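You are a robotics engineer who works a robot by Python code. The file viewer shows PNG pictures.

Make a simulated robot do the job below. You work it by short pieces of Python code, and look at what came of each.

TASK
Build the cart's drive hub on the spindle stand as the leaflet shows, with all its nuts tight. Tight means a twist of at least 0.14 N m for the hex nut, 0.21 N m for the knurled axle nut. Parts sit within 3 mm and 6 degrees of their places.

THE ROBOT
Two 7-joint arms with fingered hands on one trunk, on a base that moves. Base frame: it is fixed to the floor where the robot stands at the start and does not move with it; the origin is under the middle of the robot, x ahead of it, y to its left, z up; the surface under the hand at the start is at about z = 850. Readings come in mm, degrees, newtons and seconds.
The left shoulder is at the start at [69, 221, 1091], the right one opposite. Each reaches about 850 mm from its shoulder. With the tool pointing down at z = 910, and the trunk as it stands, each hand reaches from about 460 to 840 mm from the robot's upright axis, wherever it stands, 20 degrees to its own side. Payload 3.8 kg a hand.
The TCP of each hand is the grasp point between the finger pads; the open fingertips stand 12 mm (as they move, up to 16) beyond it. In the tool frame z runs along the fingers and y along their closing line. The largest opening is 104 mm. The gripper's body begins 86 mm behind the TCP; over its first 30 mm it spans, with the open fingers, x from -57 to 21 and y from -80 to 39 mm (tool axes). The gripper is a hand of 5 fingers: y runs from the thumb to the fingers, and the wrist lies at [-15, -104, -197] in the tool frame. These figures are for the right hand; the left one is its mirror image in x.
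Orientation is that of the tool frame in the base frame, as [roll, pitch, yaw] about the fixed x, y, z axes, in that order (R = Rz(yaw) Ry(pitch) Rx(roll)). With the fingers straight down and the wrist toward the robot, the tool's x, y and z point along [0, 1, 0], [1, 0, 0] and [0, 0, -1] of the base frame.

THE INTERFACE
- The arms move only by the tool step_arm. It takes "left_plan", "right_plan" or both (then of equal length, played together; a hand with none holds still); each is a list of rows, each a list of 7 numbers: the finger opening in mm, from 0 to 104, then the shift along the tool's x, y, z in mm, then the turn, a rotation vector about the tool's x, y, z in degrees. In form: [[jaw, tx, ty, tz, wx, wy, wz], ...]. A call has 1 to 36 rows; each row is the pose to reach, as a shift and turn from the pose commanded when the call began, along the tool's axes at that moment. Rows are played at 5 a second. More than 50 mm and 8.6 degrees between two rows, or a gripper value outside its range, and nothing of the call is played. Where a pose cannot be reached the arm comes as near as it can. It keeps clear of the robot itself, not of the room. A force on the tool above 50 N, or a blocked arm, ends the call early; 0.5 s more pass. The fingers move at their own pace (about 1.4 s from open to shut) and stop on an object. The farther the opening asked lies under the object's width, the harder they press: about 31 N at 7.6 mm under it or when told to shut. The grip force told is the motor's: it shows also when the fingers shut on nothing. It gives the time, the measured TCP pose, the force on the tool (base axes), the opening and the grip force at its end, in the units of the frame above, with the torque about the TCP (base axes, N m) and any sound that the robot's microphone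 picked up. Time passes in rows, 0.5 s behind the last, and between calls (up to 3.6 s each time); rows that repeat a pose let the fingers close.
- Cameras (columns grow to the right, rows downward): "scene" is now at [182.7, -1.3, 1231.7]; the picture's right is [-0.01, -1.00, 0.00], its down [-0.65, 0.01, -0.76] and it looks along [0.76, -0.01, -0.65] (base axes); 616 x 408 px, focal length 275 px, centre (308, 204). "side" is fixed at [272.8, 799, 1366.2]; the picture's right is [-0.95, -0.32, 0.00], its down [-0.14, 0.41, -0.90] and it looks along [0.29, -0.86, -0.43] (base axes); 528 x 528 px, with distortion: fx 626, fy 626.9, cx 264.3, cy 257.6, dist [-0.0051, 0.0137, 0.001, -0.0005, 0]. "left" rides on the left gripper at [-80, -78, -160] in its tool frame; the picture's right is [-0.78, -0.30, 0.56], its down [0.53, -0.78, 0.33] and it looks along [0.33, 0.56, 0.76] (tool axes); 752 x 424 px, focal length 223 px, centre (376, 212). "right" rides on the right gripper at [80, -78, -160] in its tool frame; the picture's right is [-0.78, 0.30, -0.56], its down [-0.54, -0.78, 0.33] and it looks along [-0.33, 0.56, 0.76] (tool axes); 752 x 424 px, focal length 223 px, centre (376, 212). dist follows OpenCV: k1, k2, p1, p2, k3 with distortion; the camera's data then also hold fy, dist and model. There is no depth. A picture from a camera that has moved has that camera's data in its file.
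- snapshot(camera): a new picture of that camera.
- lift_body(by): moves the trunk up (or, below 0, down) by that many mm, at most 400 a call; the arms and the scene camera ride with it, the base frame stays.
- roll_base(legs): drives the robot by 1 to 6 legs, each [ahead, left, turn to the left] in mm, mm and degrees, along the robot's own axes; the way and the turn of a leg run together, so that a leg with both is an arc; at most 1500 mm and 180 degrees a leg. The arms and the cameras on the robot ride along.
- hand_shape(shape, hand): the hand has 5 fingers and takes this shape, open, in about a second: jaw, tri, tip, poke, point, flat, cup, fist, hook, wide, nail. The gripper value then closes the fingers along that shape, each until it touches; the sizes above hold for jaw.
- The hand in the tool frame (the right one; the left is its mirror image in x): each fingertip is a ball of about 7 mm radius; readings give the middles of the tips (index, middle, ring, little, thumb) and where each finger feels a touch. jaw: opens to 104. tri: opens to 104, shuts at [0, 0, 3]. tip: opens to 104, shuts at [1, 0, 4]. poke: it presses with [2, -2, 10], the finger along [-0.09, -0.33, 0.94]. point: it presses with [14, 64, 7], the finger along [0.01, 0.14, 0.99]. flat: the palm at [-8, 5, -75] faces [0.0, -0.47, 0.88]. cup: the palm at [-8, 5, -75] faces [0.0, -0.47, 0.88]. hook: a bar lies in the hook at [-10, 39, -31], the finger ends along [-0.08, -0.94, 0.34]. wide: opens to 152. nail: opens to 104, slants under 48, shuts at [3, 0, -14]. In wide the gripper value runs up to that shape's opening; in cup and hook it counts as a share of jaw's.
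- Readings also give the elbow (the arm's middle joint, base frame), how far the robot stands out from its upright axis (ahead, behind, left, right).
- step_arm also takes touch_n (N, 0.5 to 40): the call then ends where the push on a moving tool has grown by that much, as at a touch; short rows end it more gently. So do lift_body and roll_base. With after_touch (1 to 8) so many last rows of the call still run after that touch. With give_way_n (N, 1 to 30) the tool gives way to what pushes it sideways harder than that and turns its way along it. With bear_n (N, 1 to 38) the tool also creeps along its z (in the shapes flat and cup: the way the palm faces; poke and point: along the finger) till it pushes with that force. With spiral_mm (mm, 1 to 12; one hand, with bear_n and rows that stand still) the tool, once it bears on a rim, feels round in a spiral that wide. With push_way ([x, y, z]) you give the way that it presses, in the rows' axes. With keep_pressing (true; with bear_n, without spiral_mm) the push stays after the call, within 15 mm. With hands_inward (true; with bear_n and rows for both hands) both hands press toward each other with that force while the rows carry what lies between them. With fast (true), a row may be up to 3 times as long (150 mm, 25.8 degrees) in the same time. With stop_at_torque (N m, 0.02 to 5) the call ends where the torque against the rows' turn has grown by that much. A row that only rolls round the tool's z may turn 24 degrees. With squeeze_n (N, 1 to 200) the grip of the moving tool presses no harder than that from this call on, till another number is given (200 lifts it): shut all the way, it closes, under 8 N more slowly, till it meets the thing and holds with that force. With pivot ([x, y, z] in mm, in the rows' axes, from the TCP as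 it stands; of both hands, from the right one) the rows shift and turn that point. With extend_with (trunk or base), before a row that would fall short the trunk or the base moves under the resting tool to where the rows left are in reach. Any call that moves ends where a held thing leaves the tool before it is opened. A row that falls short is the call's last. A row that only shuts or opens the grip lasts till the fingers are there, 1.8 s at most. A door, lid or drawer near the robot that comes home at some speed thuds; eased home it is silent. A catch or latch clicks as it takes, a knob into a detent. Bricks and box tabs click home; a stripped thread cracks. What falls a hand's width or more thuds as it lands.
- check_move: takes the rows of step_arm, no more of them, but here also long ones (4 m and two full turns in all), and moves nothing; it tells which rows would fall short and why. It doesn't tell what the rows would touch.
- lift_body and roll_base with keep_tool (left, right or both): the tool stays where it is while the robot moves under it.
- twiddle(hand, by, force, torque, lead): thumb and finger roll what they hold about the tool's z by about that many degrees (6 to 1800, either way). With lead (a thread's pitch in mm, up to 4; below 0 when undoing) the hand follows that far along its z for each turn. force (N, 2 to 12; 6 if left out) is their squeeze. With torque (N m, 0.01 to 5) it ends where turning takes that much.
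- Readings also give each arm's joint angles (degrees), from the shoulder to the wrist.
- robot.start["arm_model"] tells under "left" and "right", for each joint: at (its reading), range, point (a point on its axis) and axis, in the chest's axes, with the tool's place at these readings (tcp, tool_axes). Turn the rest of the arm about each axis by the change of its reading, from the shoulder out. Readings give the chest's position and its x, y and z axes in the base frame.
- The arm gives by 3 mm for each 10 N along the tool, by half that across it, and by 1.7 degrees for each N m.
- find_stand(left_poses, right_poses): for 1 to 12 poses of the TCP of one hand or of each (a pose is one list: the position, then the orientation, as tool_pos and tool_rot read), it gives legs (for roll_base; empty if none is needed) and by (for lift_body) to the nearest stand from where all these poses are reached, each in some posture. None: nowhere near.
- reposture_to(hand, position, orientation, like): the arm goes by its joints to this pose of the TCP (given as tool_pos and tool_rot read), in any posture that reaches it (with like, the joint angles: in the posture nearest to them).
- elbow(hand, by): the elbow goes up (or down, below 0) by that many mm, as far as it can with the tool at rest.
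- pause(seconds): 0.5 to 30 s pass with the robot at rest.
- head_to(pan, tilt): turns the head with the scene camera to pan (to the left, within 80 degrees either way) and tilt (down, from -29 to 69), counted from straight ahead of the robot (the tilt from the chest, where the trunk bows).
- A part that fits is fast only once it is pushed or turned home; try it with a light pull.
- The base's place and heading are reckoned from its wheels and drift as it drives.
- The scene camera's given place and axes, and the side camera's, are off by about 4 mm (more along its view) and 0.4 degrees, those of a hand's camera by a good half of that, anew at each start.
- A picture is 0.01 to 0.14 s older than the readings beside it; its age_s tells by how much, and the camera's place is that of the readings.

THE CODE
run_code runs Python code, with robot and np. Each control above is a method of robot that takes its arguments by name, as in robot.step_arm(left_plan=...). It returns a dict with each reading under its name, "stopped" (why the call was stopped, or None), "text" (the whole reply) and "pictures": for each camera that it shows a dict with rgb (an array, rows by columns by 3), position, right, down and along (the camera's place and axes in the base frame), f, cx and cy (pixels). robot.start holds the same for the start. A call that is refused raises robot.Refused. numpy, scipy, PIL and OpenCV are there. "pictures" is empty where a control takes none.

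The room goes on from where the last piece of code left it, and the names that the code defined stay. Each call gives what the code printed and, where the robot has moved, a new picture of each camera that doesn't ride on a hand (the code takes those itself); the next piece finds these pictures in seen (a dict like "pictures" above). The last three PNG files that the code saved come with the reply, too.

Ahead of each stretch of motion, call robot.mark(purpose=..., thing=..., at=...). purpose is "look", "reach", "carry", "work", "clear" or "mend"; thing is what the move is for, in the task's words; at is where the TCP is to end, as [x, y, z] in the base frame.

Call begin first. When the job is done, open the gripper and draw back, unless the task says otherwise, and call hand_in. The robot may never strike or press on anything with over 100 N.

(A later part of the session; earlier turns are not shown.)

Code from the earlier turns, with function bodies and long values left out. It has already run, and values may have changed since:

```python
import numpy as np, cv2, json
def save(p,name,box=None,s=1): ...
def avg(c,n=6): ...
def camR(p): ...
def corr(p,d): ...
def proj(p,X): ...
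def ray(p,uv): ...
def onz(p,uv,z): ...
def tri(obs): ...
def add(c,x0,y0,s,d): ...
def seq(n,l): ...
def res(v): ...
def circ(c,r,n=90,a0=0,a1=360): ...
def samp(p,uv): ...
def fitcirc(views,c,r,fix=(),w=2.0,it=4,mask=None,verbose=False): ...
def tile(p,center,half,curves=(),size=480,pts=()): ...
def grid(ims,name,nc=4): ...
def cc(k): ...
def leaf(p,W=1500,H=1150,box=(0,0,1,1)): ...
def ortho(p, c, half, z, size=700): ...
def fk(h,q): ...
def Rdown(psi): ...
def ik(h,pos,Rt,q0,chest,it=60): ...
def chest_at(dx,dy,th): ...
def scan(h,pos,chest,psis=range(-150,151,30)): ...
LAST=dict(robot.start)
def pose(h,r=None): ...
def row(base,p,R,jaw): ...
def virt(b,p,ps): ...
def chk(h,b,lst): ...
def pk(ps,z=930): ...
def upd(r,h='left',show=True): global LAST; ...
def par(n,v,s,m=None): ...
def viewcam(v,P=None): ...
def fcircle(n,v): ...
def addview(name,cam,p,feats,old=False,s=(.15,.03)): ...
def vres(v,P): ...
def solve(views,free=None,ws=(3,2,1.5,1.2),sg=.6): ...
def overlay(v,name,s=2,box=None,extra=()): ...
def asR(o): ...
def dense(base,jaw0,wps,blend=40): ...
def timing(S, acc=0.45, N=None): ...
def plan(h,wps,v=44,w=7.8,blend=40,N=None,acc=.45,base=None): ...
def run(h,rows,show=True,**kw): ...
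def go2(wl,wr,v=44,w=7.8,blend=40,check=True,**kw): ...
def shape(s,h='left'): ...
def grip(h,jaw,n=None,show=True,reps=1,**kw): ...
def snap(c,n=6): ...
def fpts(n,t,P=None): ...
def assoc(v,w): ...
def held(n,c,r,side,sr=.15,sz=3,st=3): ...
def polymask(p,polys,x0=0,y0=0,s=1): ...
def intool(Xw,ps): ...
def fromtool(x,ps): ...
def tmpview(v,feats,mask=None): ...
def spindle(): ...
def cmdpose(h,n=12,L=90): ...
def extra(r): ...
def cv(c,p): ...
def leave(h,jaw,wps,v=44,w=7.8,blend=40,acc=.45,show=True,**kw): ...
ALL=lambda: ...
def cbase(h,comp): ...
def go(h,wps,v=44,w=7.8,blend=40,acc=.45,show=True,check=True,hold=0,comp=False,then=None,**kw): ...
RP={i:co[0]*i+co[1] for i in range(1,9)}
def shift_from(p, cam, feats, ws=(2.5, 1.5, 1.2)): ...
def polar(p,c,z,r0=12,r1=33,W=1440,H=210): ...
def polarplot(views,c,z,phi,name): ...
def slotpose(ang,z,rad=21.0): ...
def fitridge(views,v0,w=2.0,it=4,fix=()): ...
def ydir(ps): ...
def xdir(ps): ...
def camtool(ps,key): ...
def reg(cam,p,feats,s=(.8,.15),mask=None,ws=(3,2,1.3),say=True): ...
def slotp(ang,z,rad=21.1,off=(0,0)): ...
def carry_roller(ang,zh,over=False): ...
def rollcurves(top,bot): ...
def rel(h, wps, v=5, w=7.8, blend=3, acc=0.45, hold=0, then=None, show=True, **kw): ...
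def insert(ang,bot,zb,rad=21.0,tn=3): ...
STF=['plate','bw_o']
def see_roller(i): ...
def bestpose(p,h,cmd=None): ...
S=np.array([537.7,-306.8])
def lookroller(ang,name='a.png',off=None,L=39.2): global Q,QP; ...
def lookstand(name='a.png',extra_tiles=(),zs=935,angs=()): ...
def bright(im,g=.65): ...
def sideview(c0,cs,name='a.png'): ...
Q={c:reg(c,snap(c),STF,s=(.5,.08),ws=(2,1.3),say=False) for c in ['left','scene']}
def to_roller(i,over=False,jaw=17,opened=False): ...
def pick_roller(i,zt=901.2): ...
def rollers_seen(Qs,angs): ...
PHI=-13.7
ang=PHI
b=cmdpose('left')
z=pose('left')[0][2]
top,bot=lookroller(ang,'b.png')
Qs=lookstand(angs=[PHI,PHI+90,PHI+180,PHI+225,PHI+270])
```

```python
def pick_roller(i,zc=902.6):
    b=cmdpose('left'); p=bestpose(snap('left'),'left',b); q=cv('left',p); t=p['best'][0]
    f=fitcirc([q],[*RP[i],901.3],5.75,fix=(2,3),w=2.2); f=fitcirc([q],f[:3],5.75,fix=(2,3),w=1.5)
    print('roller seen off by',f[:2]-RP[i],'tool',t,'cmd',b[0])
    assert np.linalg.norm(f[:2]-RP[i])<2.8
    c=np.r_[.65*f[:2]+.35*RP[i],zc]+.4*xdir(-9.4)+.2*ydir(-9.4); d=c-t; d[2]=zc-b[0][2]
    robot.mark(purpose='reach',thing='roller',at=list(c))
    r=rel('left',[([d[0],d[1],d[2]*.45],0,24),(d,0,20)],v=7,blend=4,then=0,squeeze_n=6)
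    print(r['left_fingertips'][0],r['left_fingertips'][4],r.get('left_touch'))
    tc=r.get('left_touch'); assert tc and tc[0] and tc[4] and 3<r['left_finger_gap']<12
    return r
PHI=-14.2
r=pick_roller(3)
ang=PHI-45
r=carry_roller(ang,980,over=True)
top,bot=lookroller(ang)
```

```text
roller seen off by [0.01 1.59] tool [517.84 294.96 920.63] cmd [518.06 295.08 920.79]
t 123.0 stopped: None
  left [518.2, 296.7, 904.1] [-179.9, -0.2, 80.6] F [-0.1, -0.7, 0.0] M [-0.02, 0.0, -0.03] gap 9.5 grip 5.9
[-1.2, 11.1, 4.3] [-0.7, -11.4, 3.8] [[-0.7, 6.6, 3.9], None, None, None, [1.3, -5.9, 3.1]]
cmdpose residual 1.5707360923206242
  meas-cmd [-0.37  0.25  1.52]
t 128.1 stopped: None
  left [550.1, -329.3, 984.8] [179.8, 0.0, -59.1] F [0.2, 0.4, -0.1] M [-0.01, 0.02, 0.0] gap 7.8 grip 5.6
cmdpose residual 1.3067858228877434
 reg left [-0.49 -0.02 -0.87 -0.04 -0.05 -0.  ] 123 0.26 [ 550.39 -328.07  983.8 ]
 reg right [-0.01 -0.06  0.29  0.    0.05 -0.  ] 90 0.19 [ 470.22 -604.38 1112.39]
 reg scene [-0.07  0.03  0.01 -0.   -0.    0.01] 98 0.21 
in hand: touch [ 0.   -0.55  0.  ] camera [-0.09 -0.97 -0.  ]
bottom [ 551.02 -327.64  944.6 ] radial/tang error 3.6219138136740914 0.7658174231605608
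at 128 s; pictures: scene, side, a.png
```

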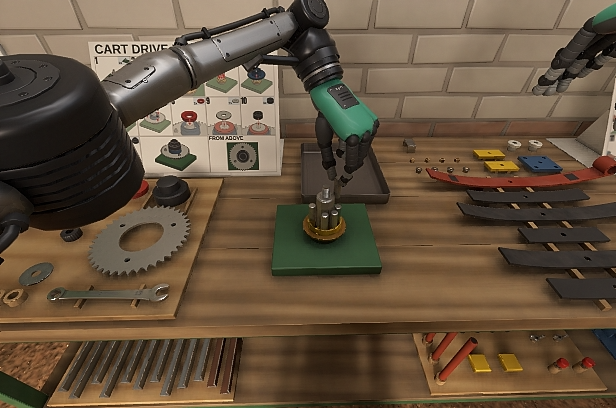

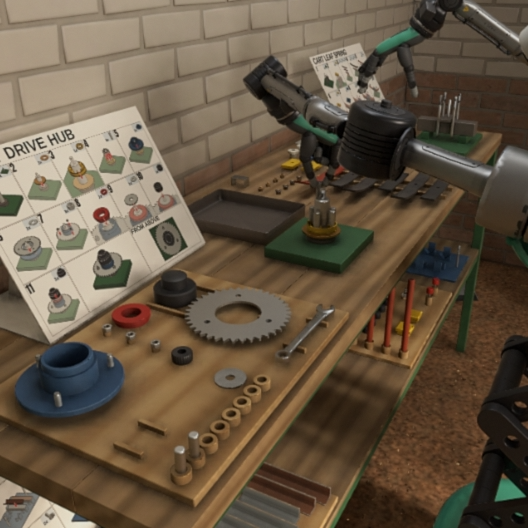

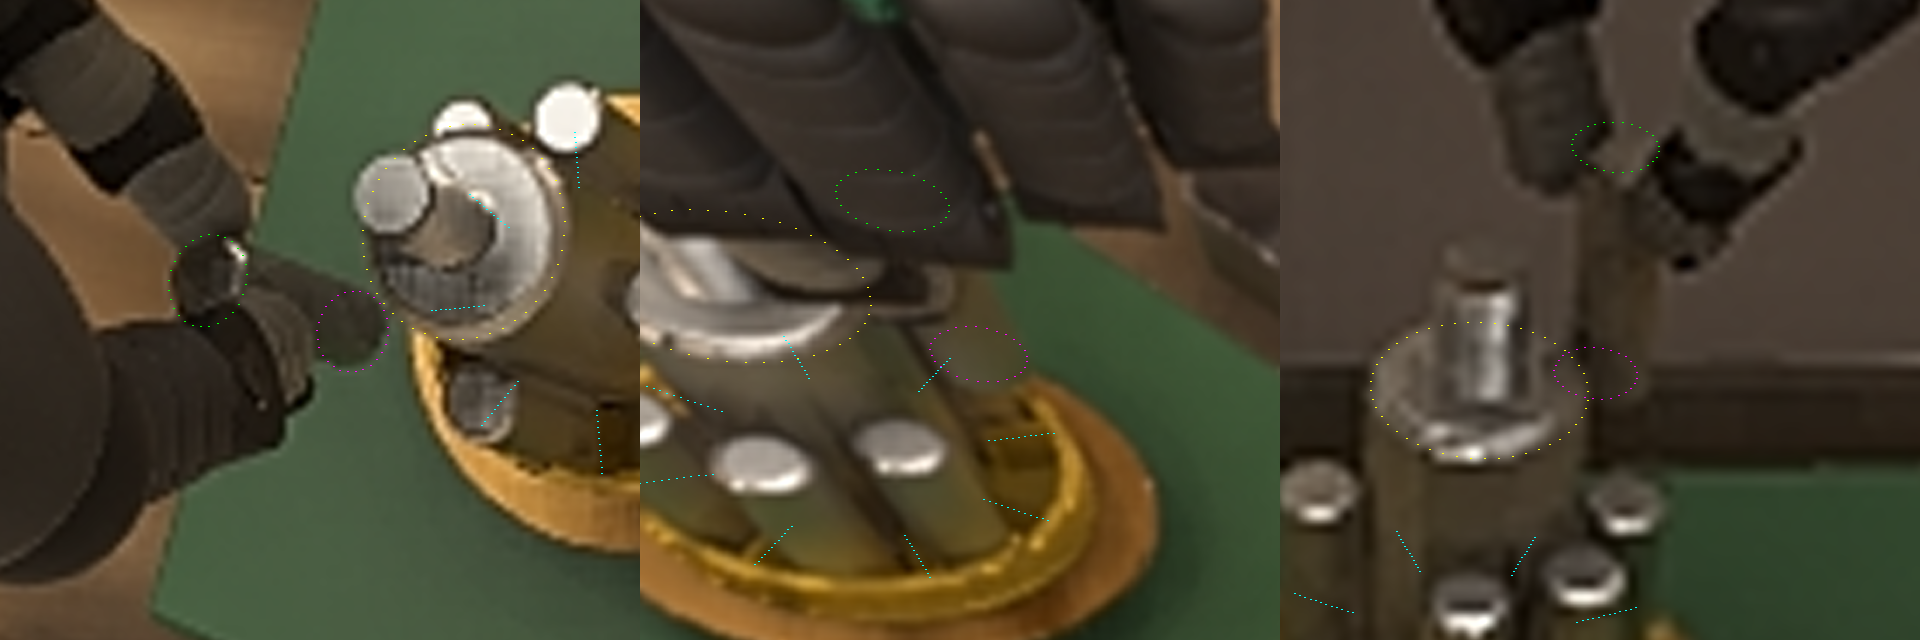

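```python
def lookroller(ang,name='a.png',zt=0.,L=39.6,size=640):
    global Q,QP
    b=cmdpose('left'); QP={c:snap(c) for c in ['left','right','scene']}
    QP['left']=bestpose(QP['left'],'left',b); QP['right']=bestpose(QP['right'],'right')
    Q={c:reg(c,QP[c],STF,s=(.5,.08),ws=(2.2,1.5,1.2)) for c in QP}; tp=Q['left']['tool']
    tc=LAST['left_touch']; ft=LAST['left_fingertips']; o0=np.array([(tc[0][0]+tc[4][0])/2,(ft[0][1]+ft[4][1])/2+.3,zt])
    f=fitcirc([Q['left']],fromtool(o0,tp),5.75,fix=(2,3),w=1.5); o1=intool(f,tp); print('in hand: touch',o0,'camera',o1,'cmd',b[0])
    off=(o0+o1)/2 if np.linalg.norm(o1-o0)<1.8 else o0
    top=fromtool(off,tp); bot=top-[0,0,L]; d=bot-slotp(ang,0); print('bottom',bot,'radial/tang error',d@ydir(ang),d@xdir(ang))
    divs=[np.array([[*S,906.8]])+np.linspace(18,27.5,12)[:,None]*ydir(PHI+22.5+45*k) for k in range(8)]
    Q['side']=viewcam(dict(name='x',cam='side',p=snap('side',6),old=True))
    grid([bright(tile(Q[c],(bot+top)/2-[0,0,5],38,rollcurves(top,bot)+[np.concatenate(divs),circ([*S,955.5],14.85,50)],size),.8) for c in Q],name,2)
    return top,bot
def lower_between(ang,bot,zc=948.4,rad=21.0):
    d=slotp(ang,0,rad)-bot; d[2]=0; dz=zc-cmdpose('left')[0][2]
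    robot.mark(purpose='carry',thing='roller into its pocket',at=list(slotp(ang,zc)))
    r=rel('left',[(d+[0,0,-3],0,0),(d+[0,0,dz],0,0)],v=5,blend=2,touch_n=4,hold=1); print(r['left_fingertips'][0],r['left_fingertips'][4],r.get('left_touch')); return r
top,bot=lookroller(ang,zt=1.6)
r=lower_between(ang,bot)
top,bot=lookroller(ang,'b.png',zt=1.6)
```

```text
cmdpose residual 1.3067858228877434
 reg left [-0.49 -0.03 -0.89 -0.04 -0.05 -0.01] 123 0.25 [ 550.4  -328.06  983.82]
 reg right [ 0.01 -0.05  0.28  0.01  0.04 -0.  ] 91 0.19 [ 470.22 -604.38 1112.4 ]
 reg scene [-0.08  0.03  0.03 -0.01 -0.01  0.01] 98 0.21 
in hand: touch [ 0.   -0.65  1.6 ] camera [ 0.69 -0.06  1.6 ] cmd [ 549.8  -326.83  981.26]
bottom [ 550.88 -328.18  942.62] radial/tang error 4.0085444894870665 0.3738551306121182
cmdpose residual 1.3067858228877434
cmdpose residual 1.3067858228877434
t 130.4 stopped: None
  left [547.2, -323.9, 949.1] [179.8, 0.0, -59.1] F [0.9, -0.7, 1.7] M [0.03, -0.03, 0.01] gap 7.8 grip 6.1
[-1.0, 9.9, 4.7] [-0.9, -11.8, 2.8] [[-0.2, 5.8, 5.6], None, None, None, [-0.8, -7.9, 4.8]]
cmdpose residual 1.4090306626814453
 reg left [-0.49  0.52 -0.98 -0.09 -0.04  0.02] 116 0.29 [ 548.28 -323.2   949.7 ]
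 reg right [-0.05 -0.02  0.37 -0.    0.05 -0.  ] 83 0.21 [ 470.2  -604.29 1112.36]
 reg scene [-0.01  0.03  0.06  0.    0.    0.02] 100 0.25 
in hand: touch [-0.5  -0.65  1.6 ] camera [ 1.79 -0.62  1.6 ] cmd [ 547.41 -323.51  948.6 ]
bottom [ 548.58 -322.44  908.5 ] radial/tang error -2.0977961875313325 1.3332684925834553
at 130 s; pictures: scene, side, a.png, b.png
```

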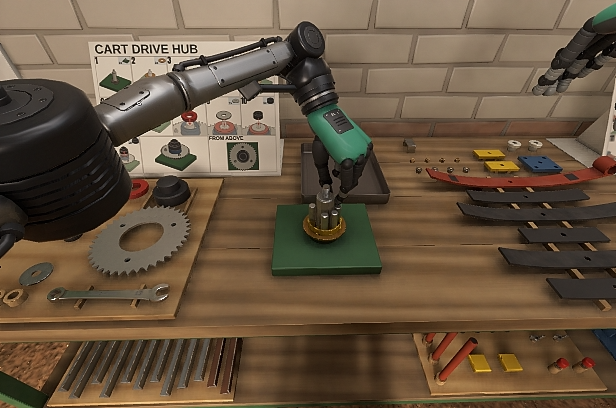

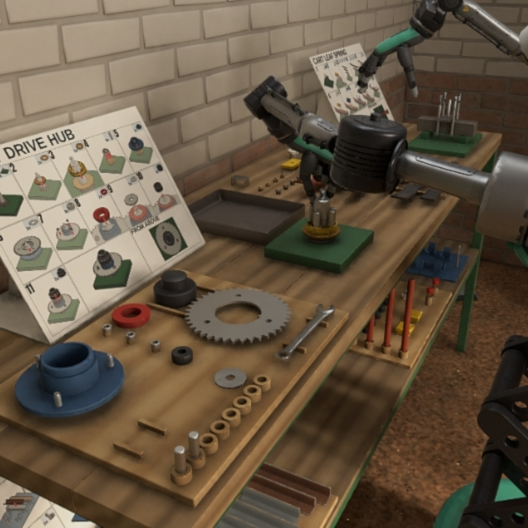

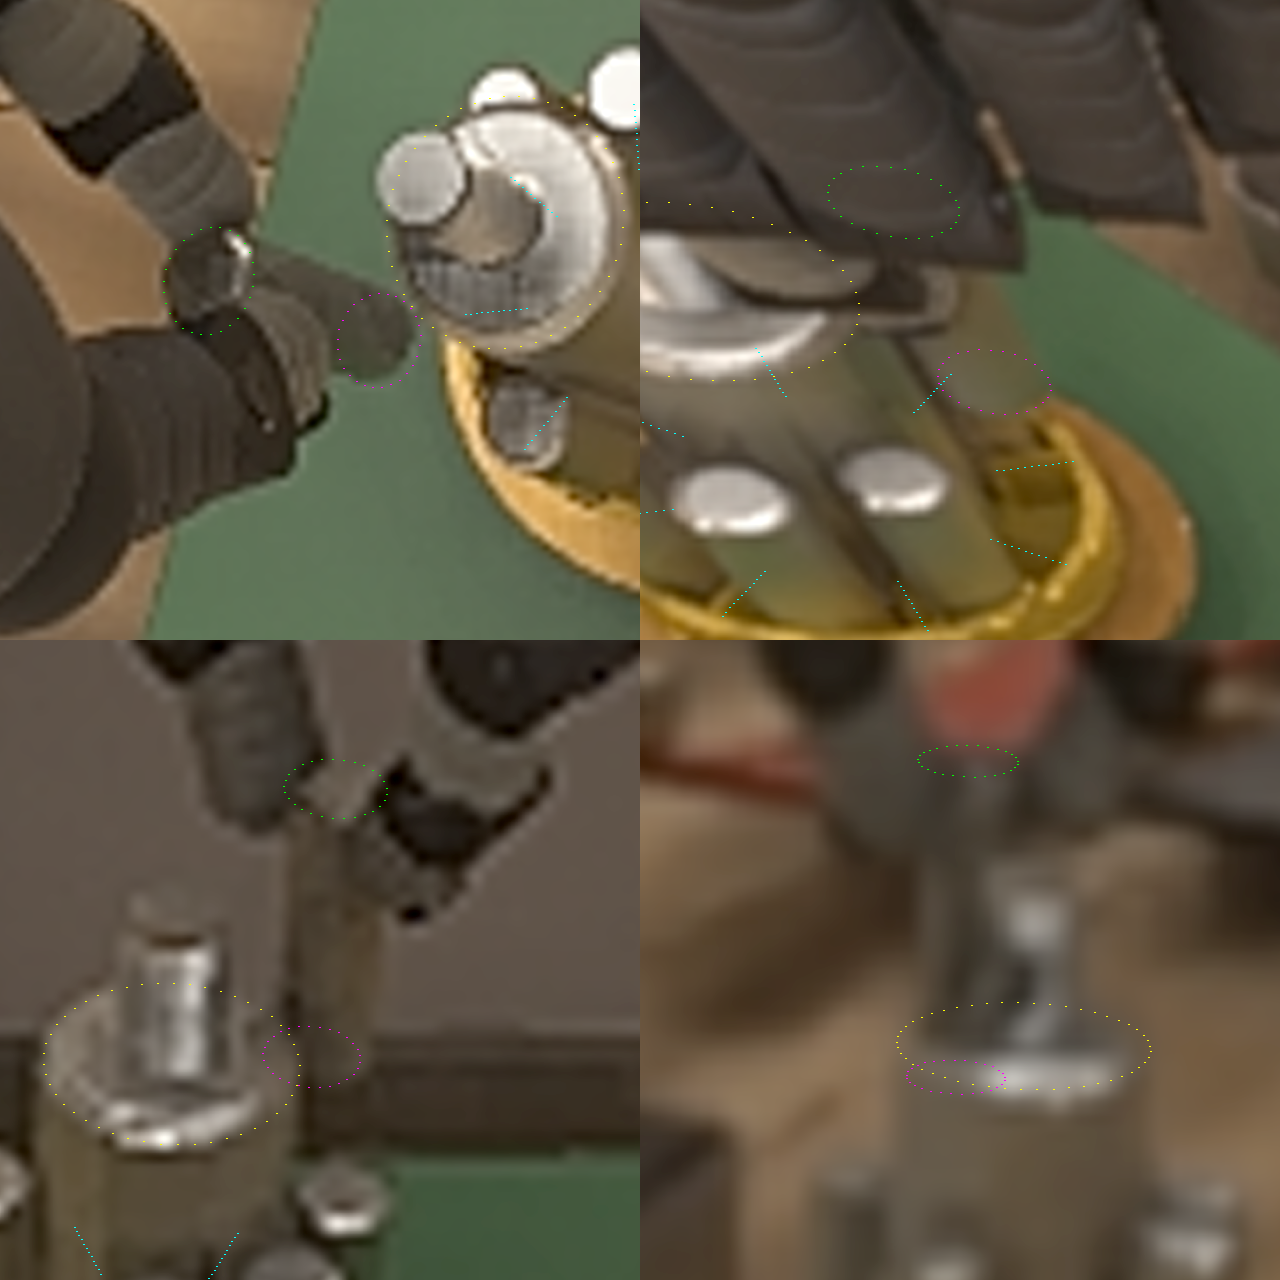

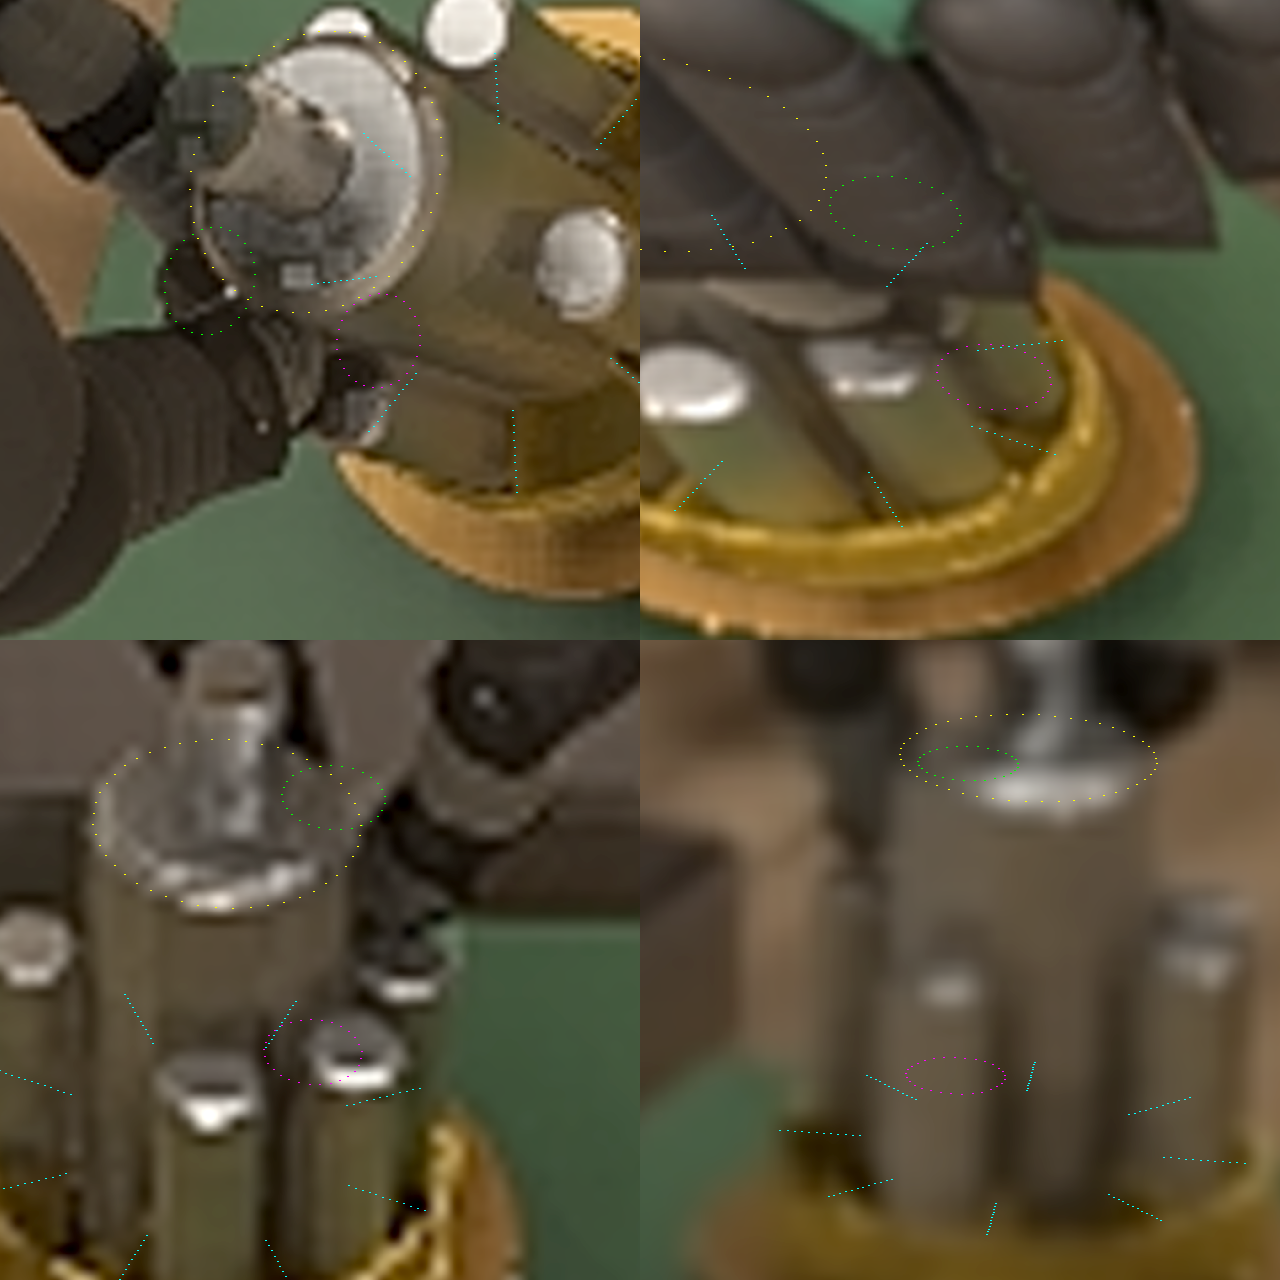

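```python
def drop_roller(ang,dz=-.8,dx=0,angs=None):
    robot.mark(purpose='clear',thing='roller (let it slip into its pocket)',at=list(pose('left')[0]))
    r=run('left',[[15,dx,0,dz,0,0,0]]); extra(r)
    Qd={c:reg(c,snap(c),STF,s=(.5,.08),ws=(2,1.3),say=False) for c in ['left','right','scene']}; Qd['side']=viewcam(dict(name='x',cam='side',p=snap('side',6),old=True))
    cs=[circ(slotp(ang,935),5.9,30)]; c0=slotp(ang,925)
    grid([bright(tile(q_,c0,38,cs,560),.8) for q_ in Qd.values()],'a.png',2)
drop_roller(ang)
```

```text
t 131.4 stopped: None
  left [547.1, -324.0, 949.2] [179.8, 0.0, -59.1] F [-0.1, -0.6, 0.1] M [0.03, -0.02, 0.03] gap 15.7 grip 0.0
at 132 s; pictures: scene, side, a.png
```

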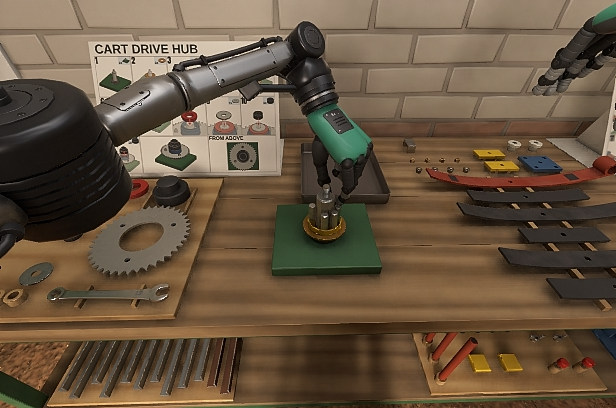

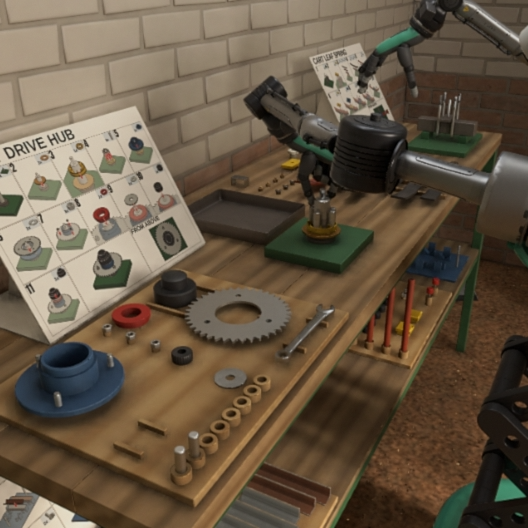

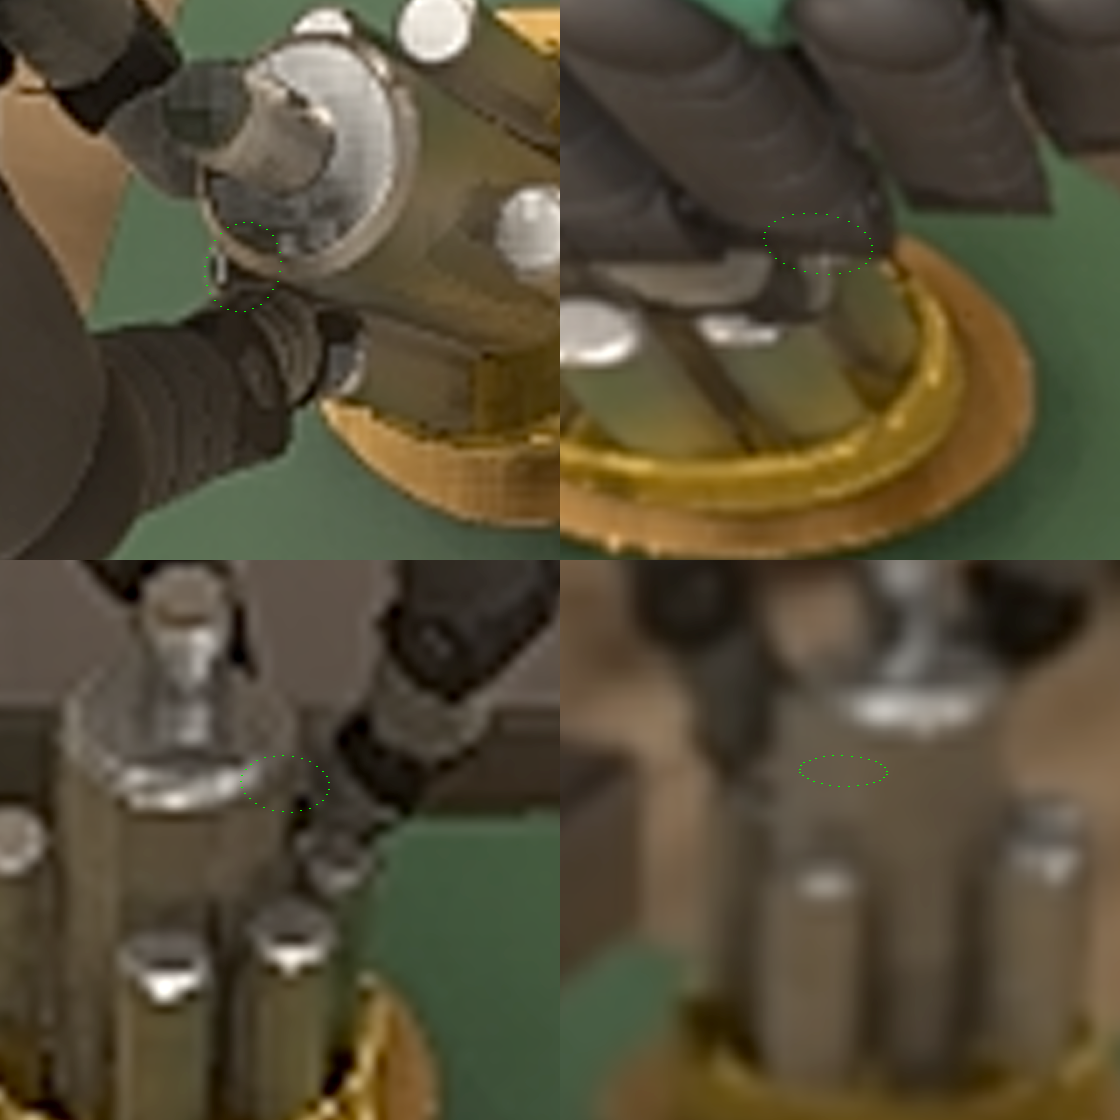

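```python
r=to_roller(2,over=True,opened=True,jaw=15)
Qs=lookstand('b.png',angs=[PHI-45,PHI,PHI+90,PHI+180,PHI+225,PHI+270])
rollers_seen(Qs,[PHI+270,PHI+315,PHI+225])
r=pick_roller(2)
ang=PHI+45
r=carry_roller(ang,980)
top,bot=lookroller(ang,zt=1.6)
```

```text
cmdpose residual 1.3242486569784404
  meas-cmd [-0.49 -0.53  0.04]
t 136.5 stopped: None
  left [522.3, 321.3, 917.8] [-179.9, 0.0, 80.8] F [-0.3, 0.5, 0.8] M [0.01, 0.02, -0.02] gap 27.2 grip 0.2
256: angle 251.5 radius 21.3 z 936.8
301: angle 302.4 radius 21.2 z 936.2
211: angle 208.1 radius 22.7 z 936.7
roller seen off by [0.66 1.38] tool [522.67 321.19 917.99] cmd [521.97 320.31 918.28]
t 138.9 stopped: None
  left [521.7, 322.0, 902.9] [180.0, 0.0, 80.8] F [-0.6, -0.1, 1.4] M [-0.03, 0.04, -0.01] gap 6.3 grip 6.0
[-0.9, 10.6, 4.1] [0.2, -12.3, 3.0] [[0.0, 6.4, 5.4], None, None, None, [1.5, -5.6, 3.3]]
  meas-cmd [-1.12  1.21  0.3 ]
t 143.2 stopped: None
  left [560.5, -293.1, 980.4] [179.8, 0.1, 30.9] F [-1.1, 0.4, 0.0] M [0.0, -0.02, -0.04] gap 5.8 grip 6.1
 reg left [-0.39  0.55  0.2  -0.05 -0.06  0.  ] 121 0.29 [ 559.54 -292.83  980.32]
 reg right [-0.01 -0.07  0.03  0.01 -0.01  0.01] 94 0.27 [ 470.41 -604.45 1112.29]
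 reg scene [-0.07  0.03  0.15 -0.01 -0.01  0.02] 96 0.22 
in hand: touch [-0.3 -0.8  1.6] camera [2.16 0.13 1.6 ] cmd [ 557.52 -294.56  981.04]
bottom [ 558.88 -292.3   939.12] radial/tang error 4.516015877350857 1.6102083649368817
at 143 s; pictures: scene, side, b.png, a.png
```

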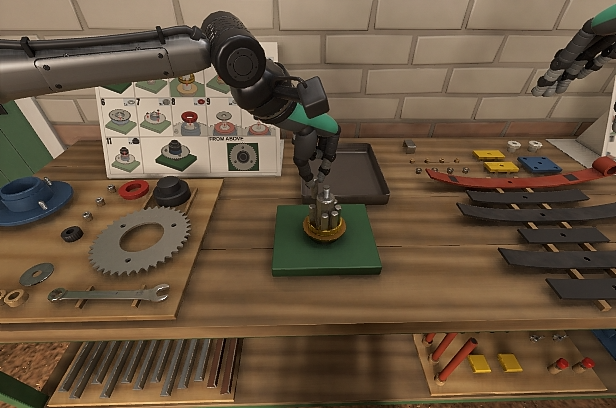

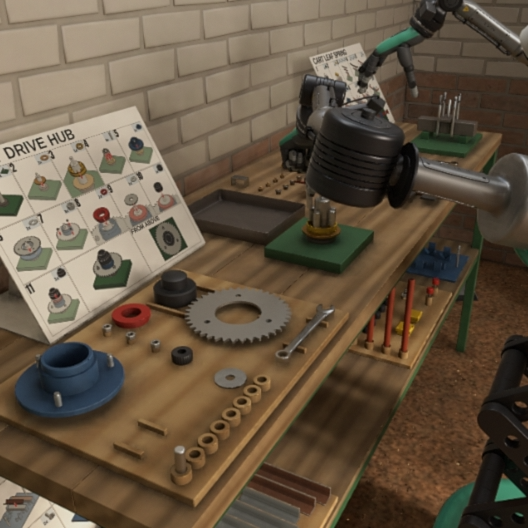

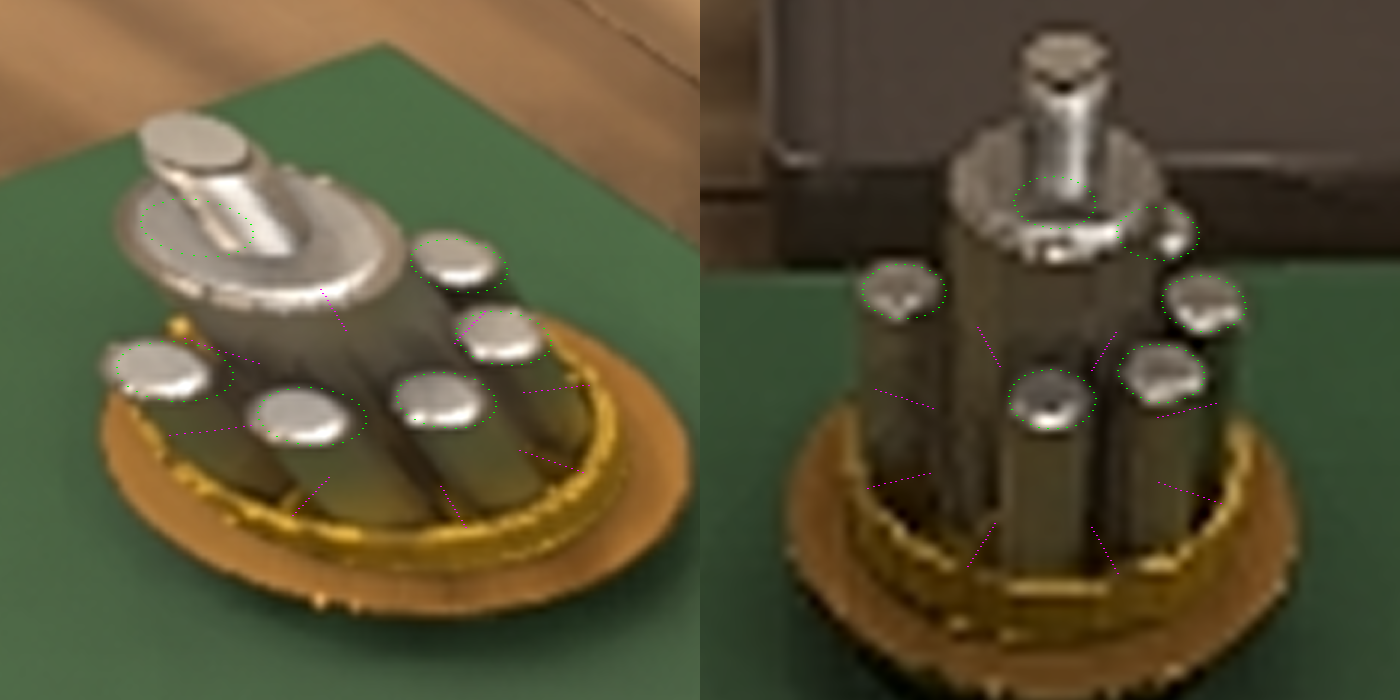

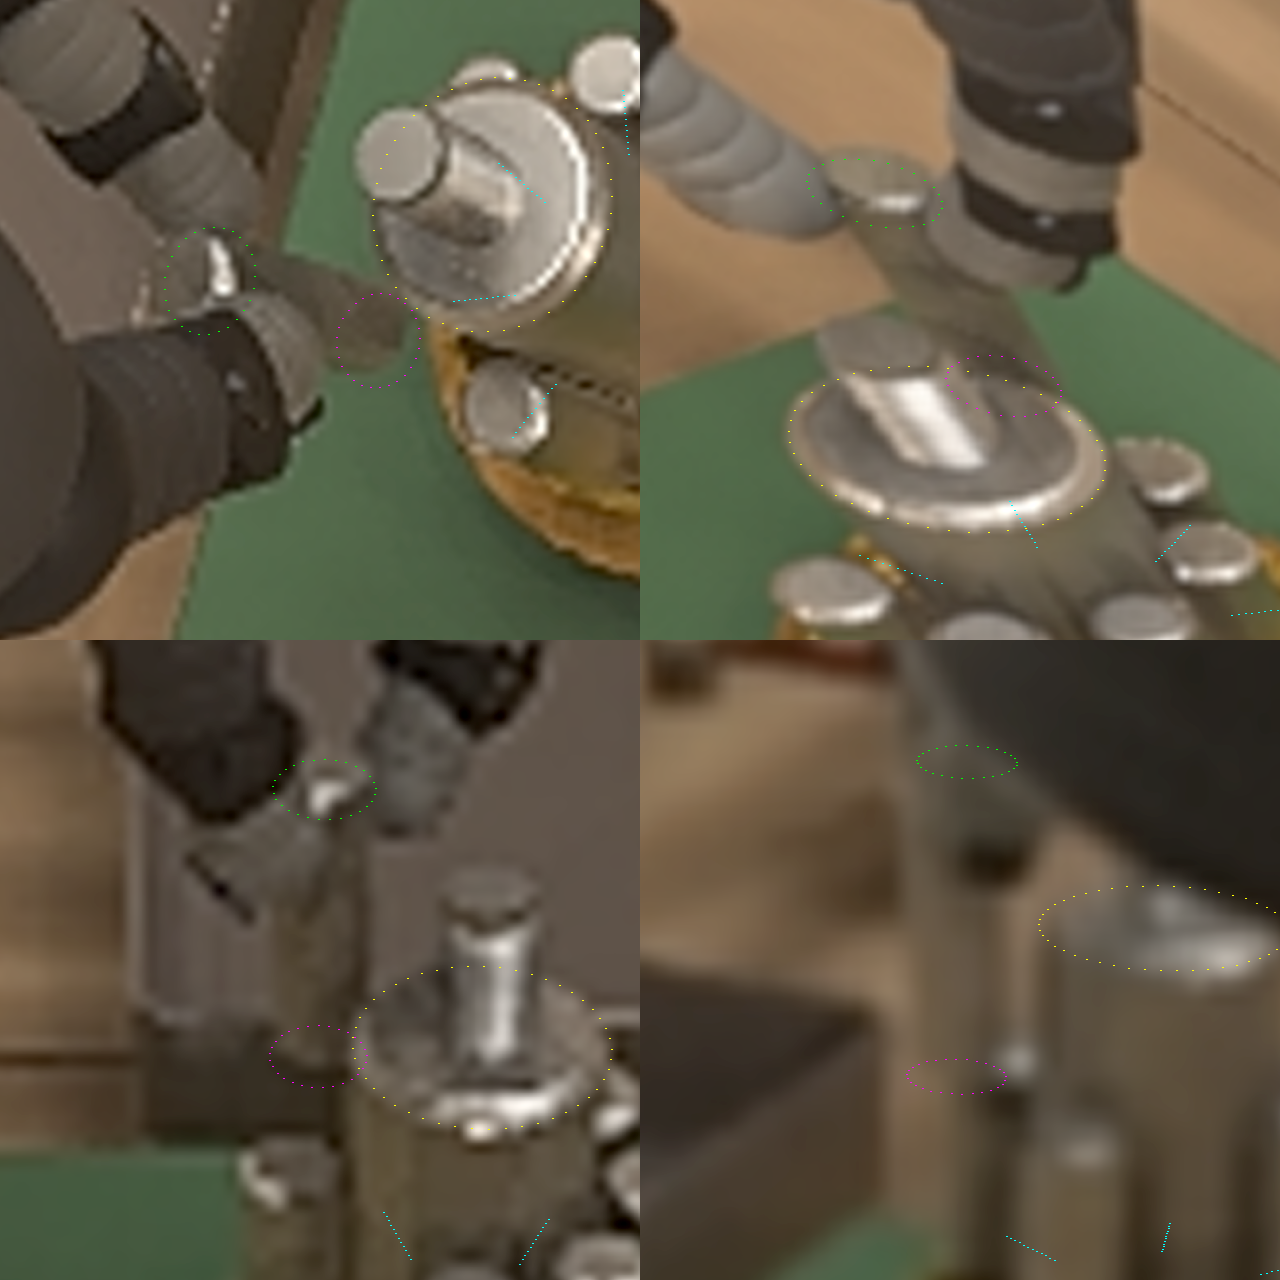

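```python
bot2=slotp(ang,bot[2],21.0+4.7)+.2*xdir(ang)
r=lower_between(ang,bot2,zc=948.3)
top,bot=lookroller(ang,'b.png',zt=.4)
```

```text
t 145.9 stopped: None
  left [553.7, -296.8, 949.6] [179.7, 0.1, 30.9] F [2.6, 0.8, 2.4] M [-0.01, 0.01, -0.03] gap 5.7 grip 5.5
[-0.9, 8.6, 4.2] [-1.6, -13.0, 3.0] [[-2.0, 7.2, 7.1], None, None, None, [-0.7, -6.6, 3.3]]
 reg left [-0.27  0.05  0.39  0.03 -0.03 -0.02] 117 0.29 [ 554.3  -297.08  948.99]
 reg right [-0.   -0.05  0.03  0.01 -0.    0.02] 95 0.22 [ 470.47 -604.4  1112.18]
 reg scene [-0.1   0.03  0.14 -0.01 -0.01  0.03] 97 0.21 
in hand: touch [-1.35 -1.9   0.4 ] camera [-2.79 -1.55  0.4 ] cmd [ 553.95 -296.86  949.05]
bottom [ 551.64 -296.66  908.98] radial/tang error -3.9337052972238813 1.5716043159431208
at 146 s; pictures: scene, side, b.png
```

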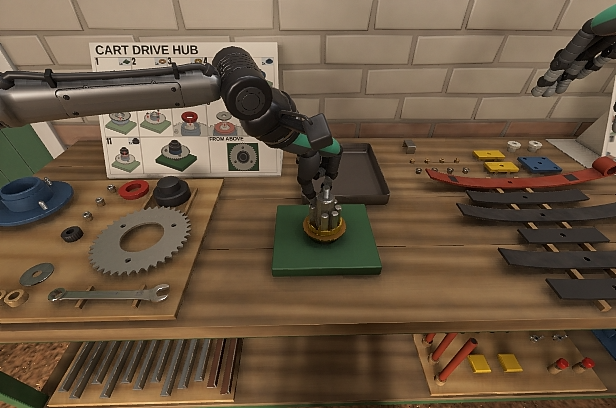

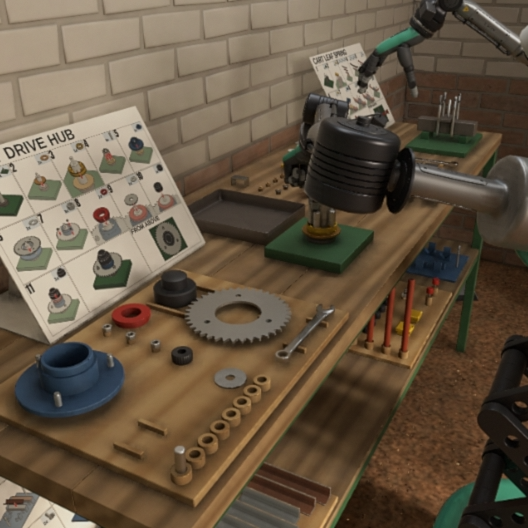

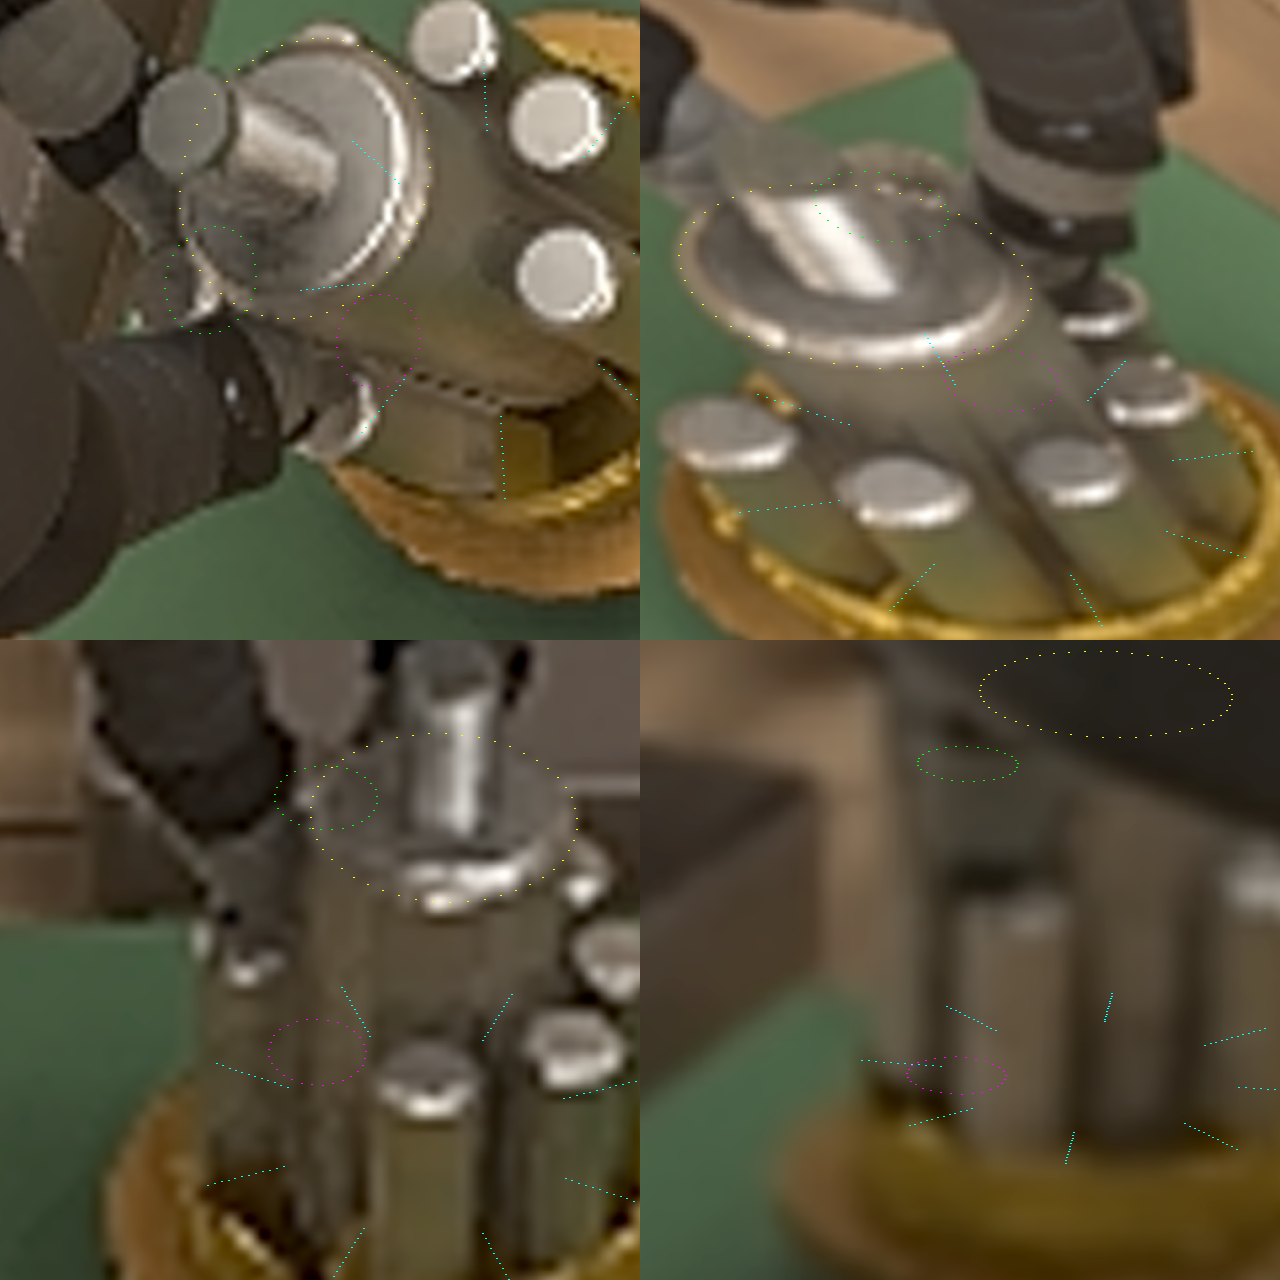

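```python
drop_roller(ang,dz=-.8,dx=.3)
```

```text
t 147.2 stopped: None
  left [554.2, -296.9, 950.1] [179.8, 0.1, 30.8] F [-0.1, 0.2, -1.4] M [0.0, 0.02, -0.03] gap 14.6 grip 0.1
at 147 s; pictures: scene, side, a.png
```

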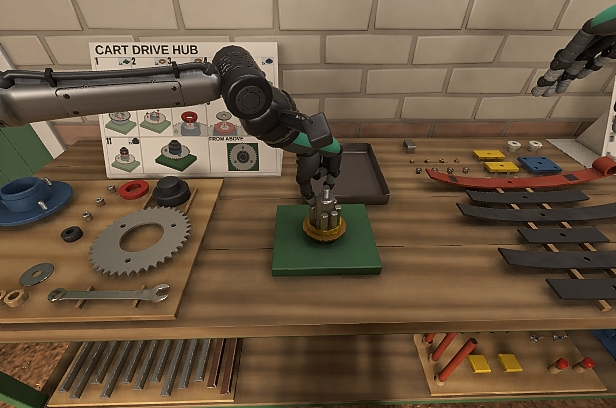

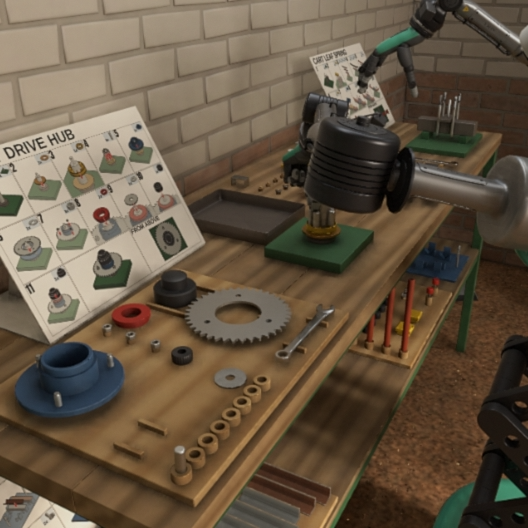

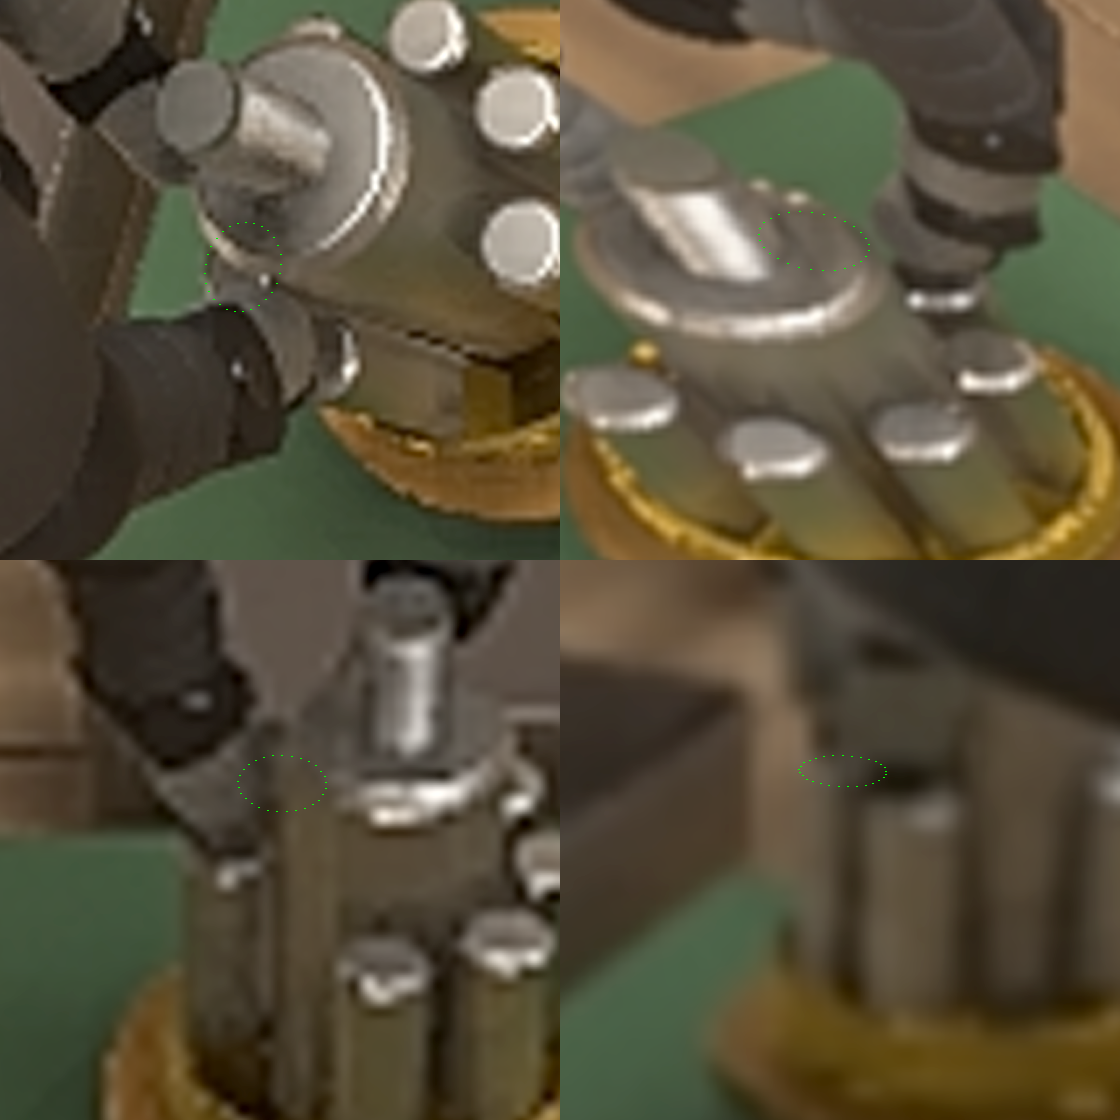

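```python
r=to_roller(1,opened=True,jaw=15)
Qs=lookstand('b.png',angs=[PHI-45,PHI,PHI+45,PHI+90,PHI+180,PHI+225,PHI+270])
polarplot([Qs['right'],Qs['scene']],S,907,PHI,'c.png')
r=pick_roller(1,903.0)
ang=PHI+135
r=carry_roller(ang,980)
top,bot=lookroller(ang,zt=1.2)
```

```text
cmdpose residual 1.6383223292044136
  meas-cmd [0.5  0.02 0.89]
t 151.5 stopped: None
  left [529.6, 345.4, 919.5] [-179.9, -0.2, 80.3] F [0.4, 0.1, -0.2] M [-0.01, 0.03, 0.0] gap 23.0 grip 0.0
cmdpose residual 1.4167159588624436
roller seen off by [1.02 2.07] tool [528.76 345.62 919.47] cmd [527.75 346.17 919.86]
cmdpose residual 1.4167159588624436
t 153.9 stopped: None
  left [527.3, 347.5, 902.3] [-180.0, -0.2, 80.4] F [0.5, -0.4, -1.1] M [-0.03, 0.0, 0.0] gap 3.9 grip 5.8
[-1.7, 10.2, 5.5] [0.0, -11.9, 3.2] [[-0.6, 4.6, 4.5], None, None, None, [1.2, -6.7, 2.7]]
cmdpose residual 1.3998650573297873
  meas-cmd [ 0.47 -0.88 -1.13]
t 158.2 stopped: None
  left [527.4, -286.9, 980.2] [-180.0, 0.1, 120.7] F [0.3, -0.5, -0.9] M [0.0, -0.01, -0.04] gap 5.2 grip 5.8
 reg left [ 0.17 -0.43 -0.44  0.02  0.03 -0.05] 105 0.32 [ 527.85 -286.96  980.19]
 reg right [-0.07 -0.13  0.03  0.01 -0.01  0.01] 95 0.21 [ 470.65 -604.48 1112.17]
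 reg scene [-0.13  0.03  0.17  0.01 -0.02  0.03] 97 0.28 
in hand: touch [ 0.1 -1.4  1.2] camera [ 0.32 -0.29  1.2 ] cmd [ 526.12 -286.59  979.87]
bottom [ 527.02 -287.21  939.39] radial/tang error 1.1970169207591406 -0.8542307294979844
at 158 s; pictures: scene, side, b.png, c.png, a.png
```

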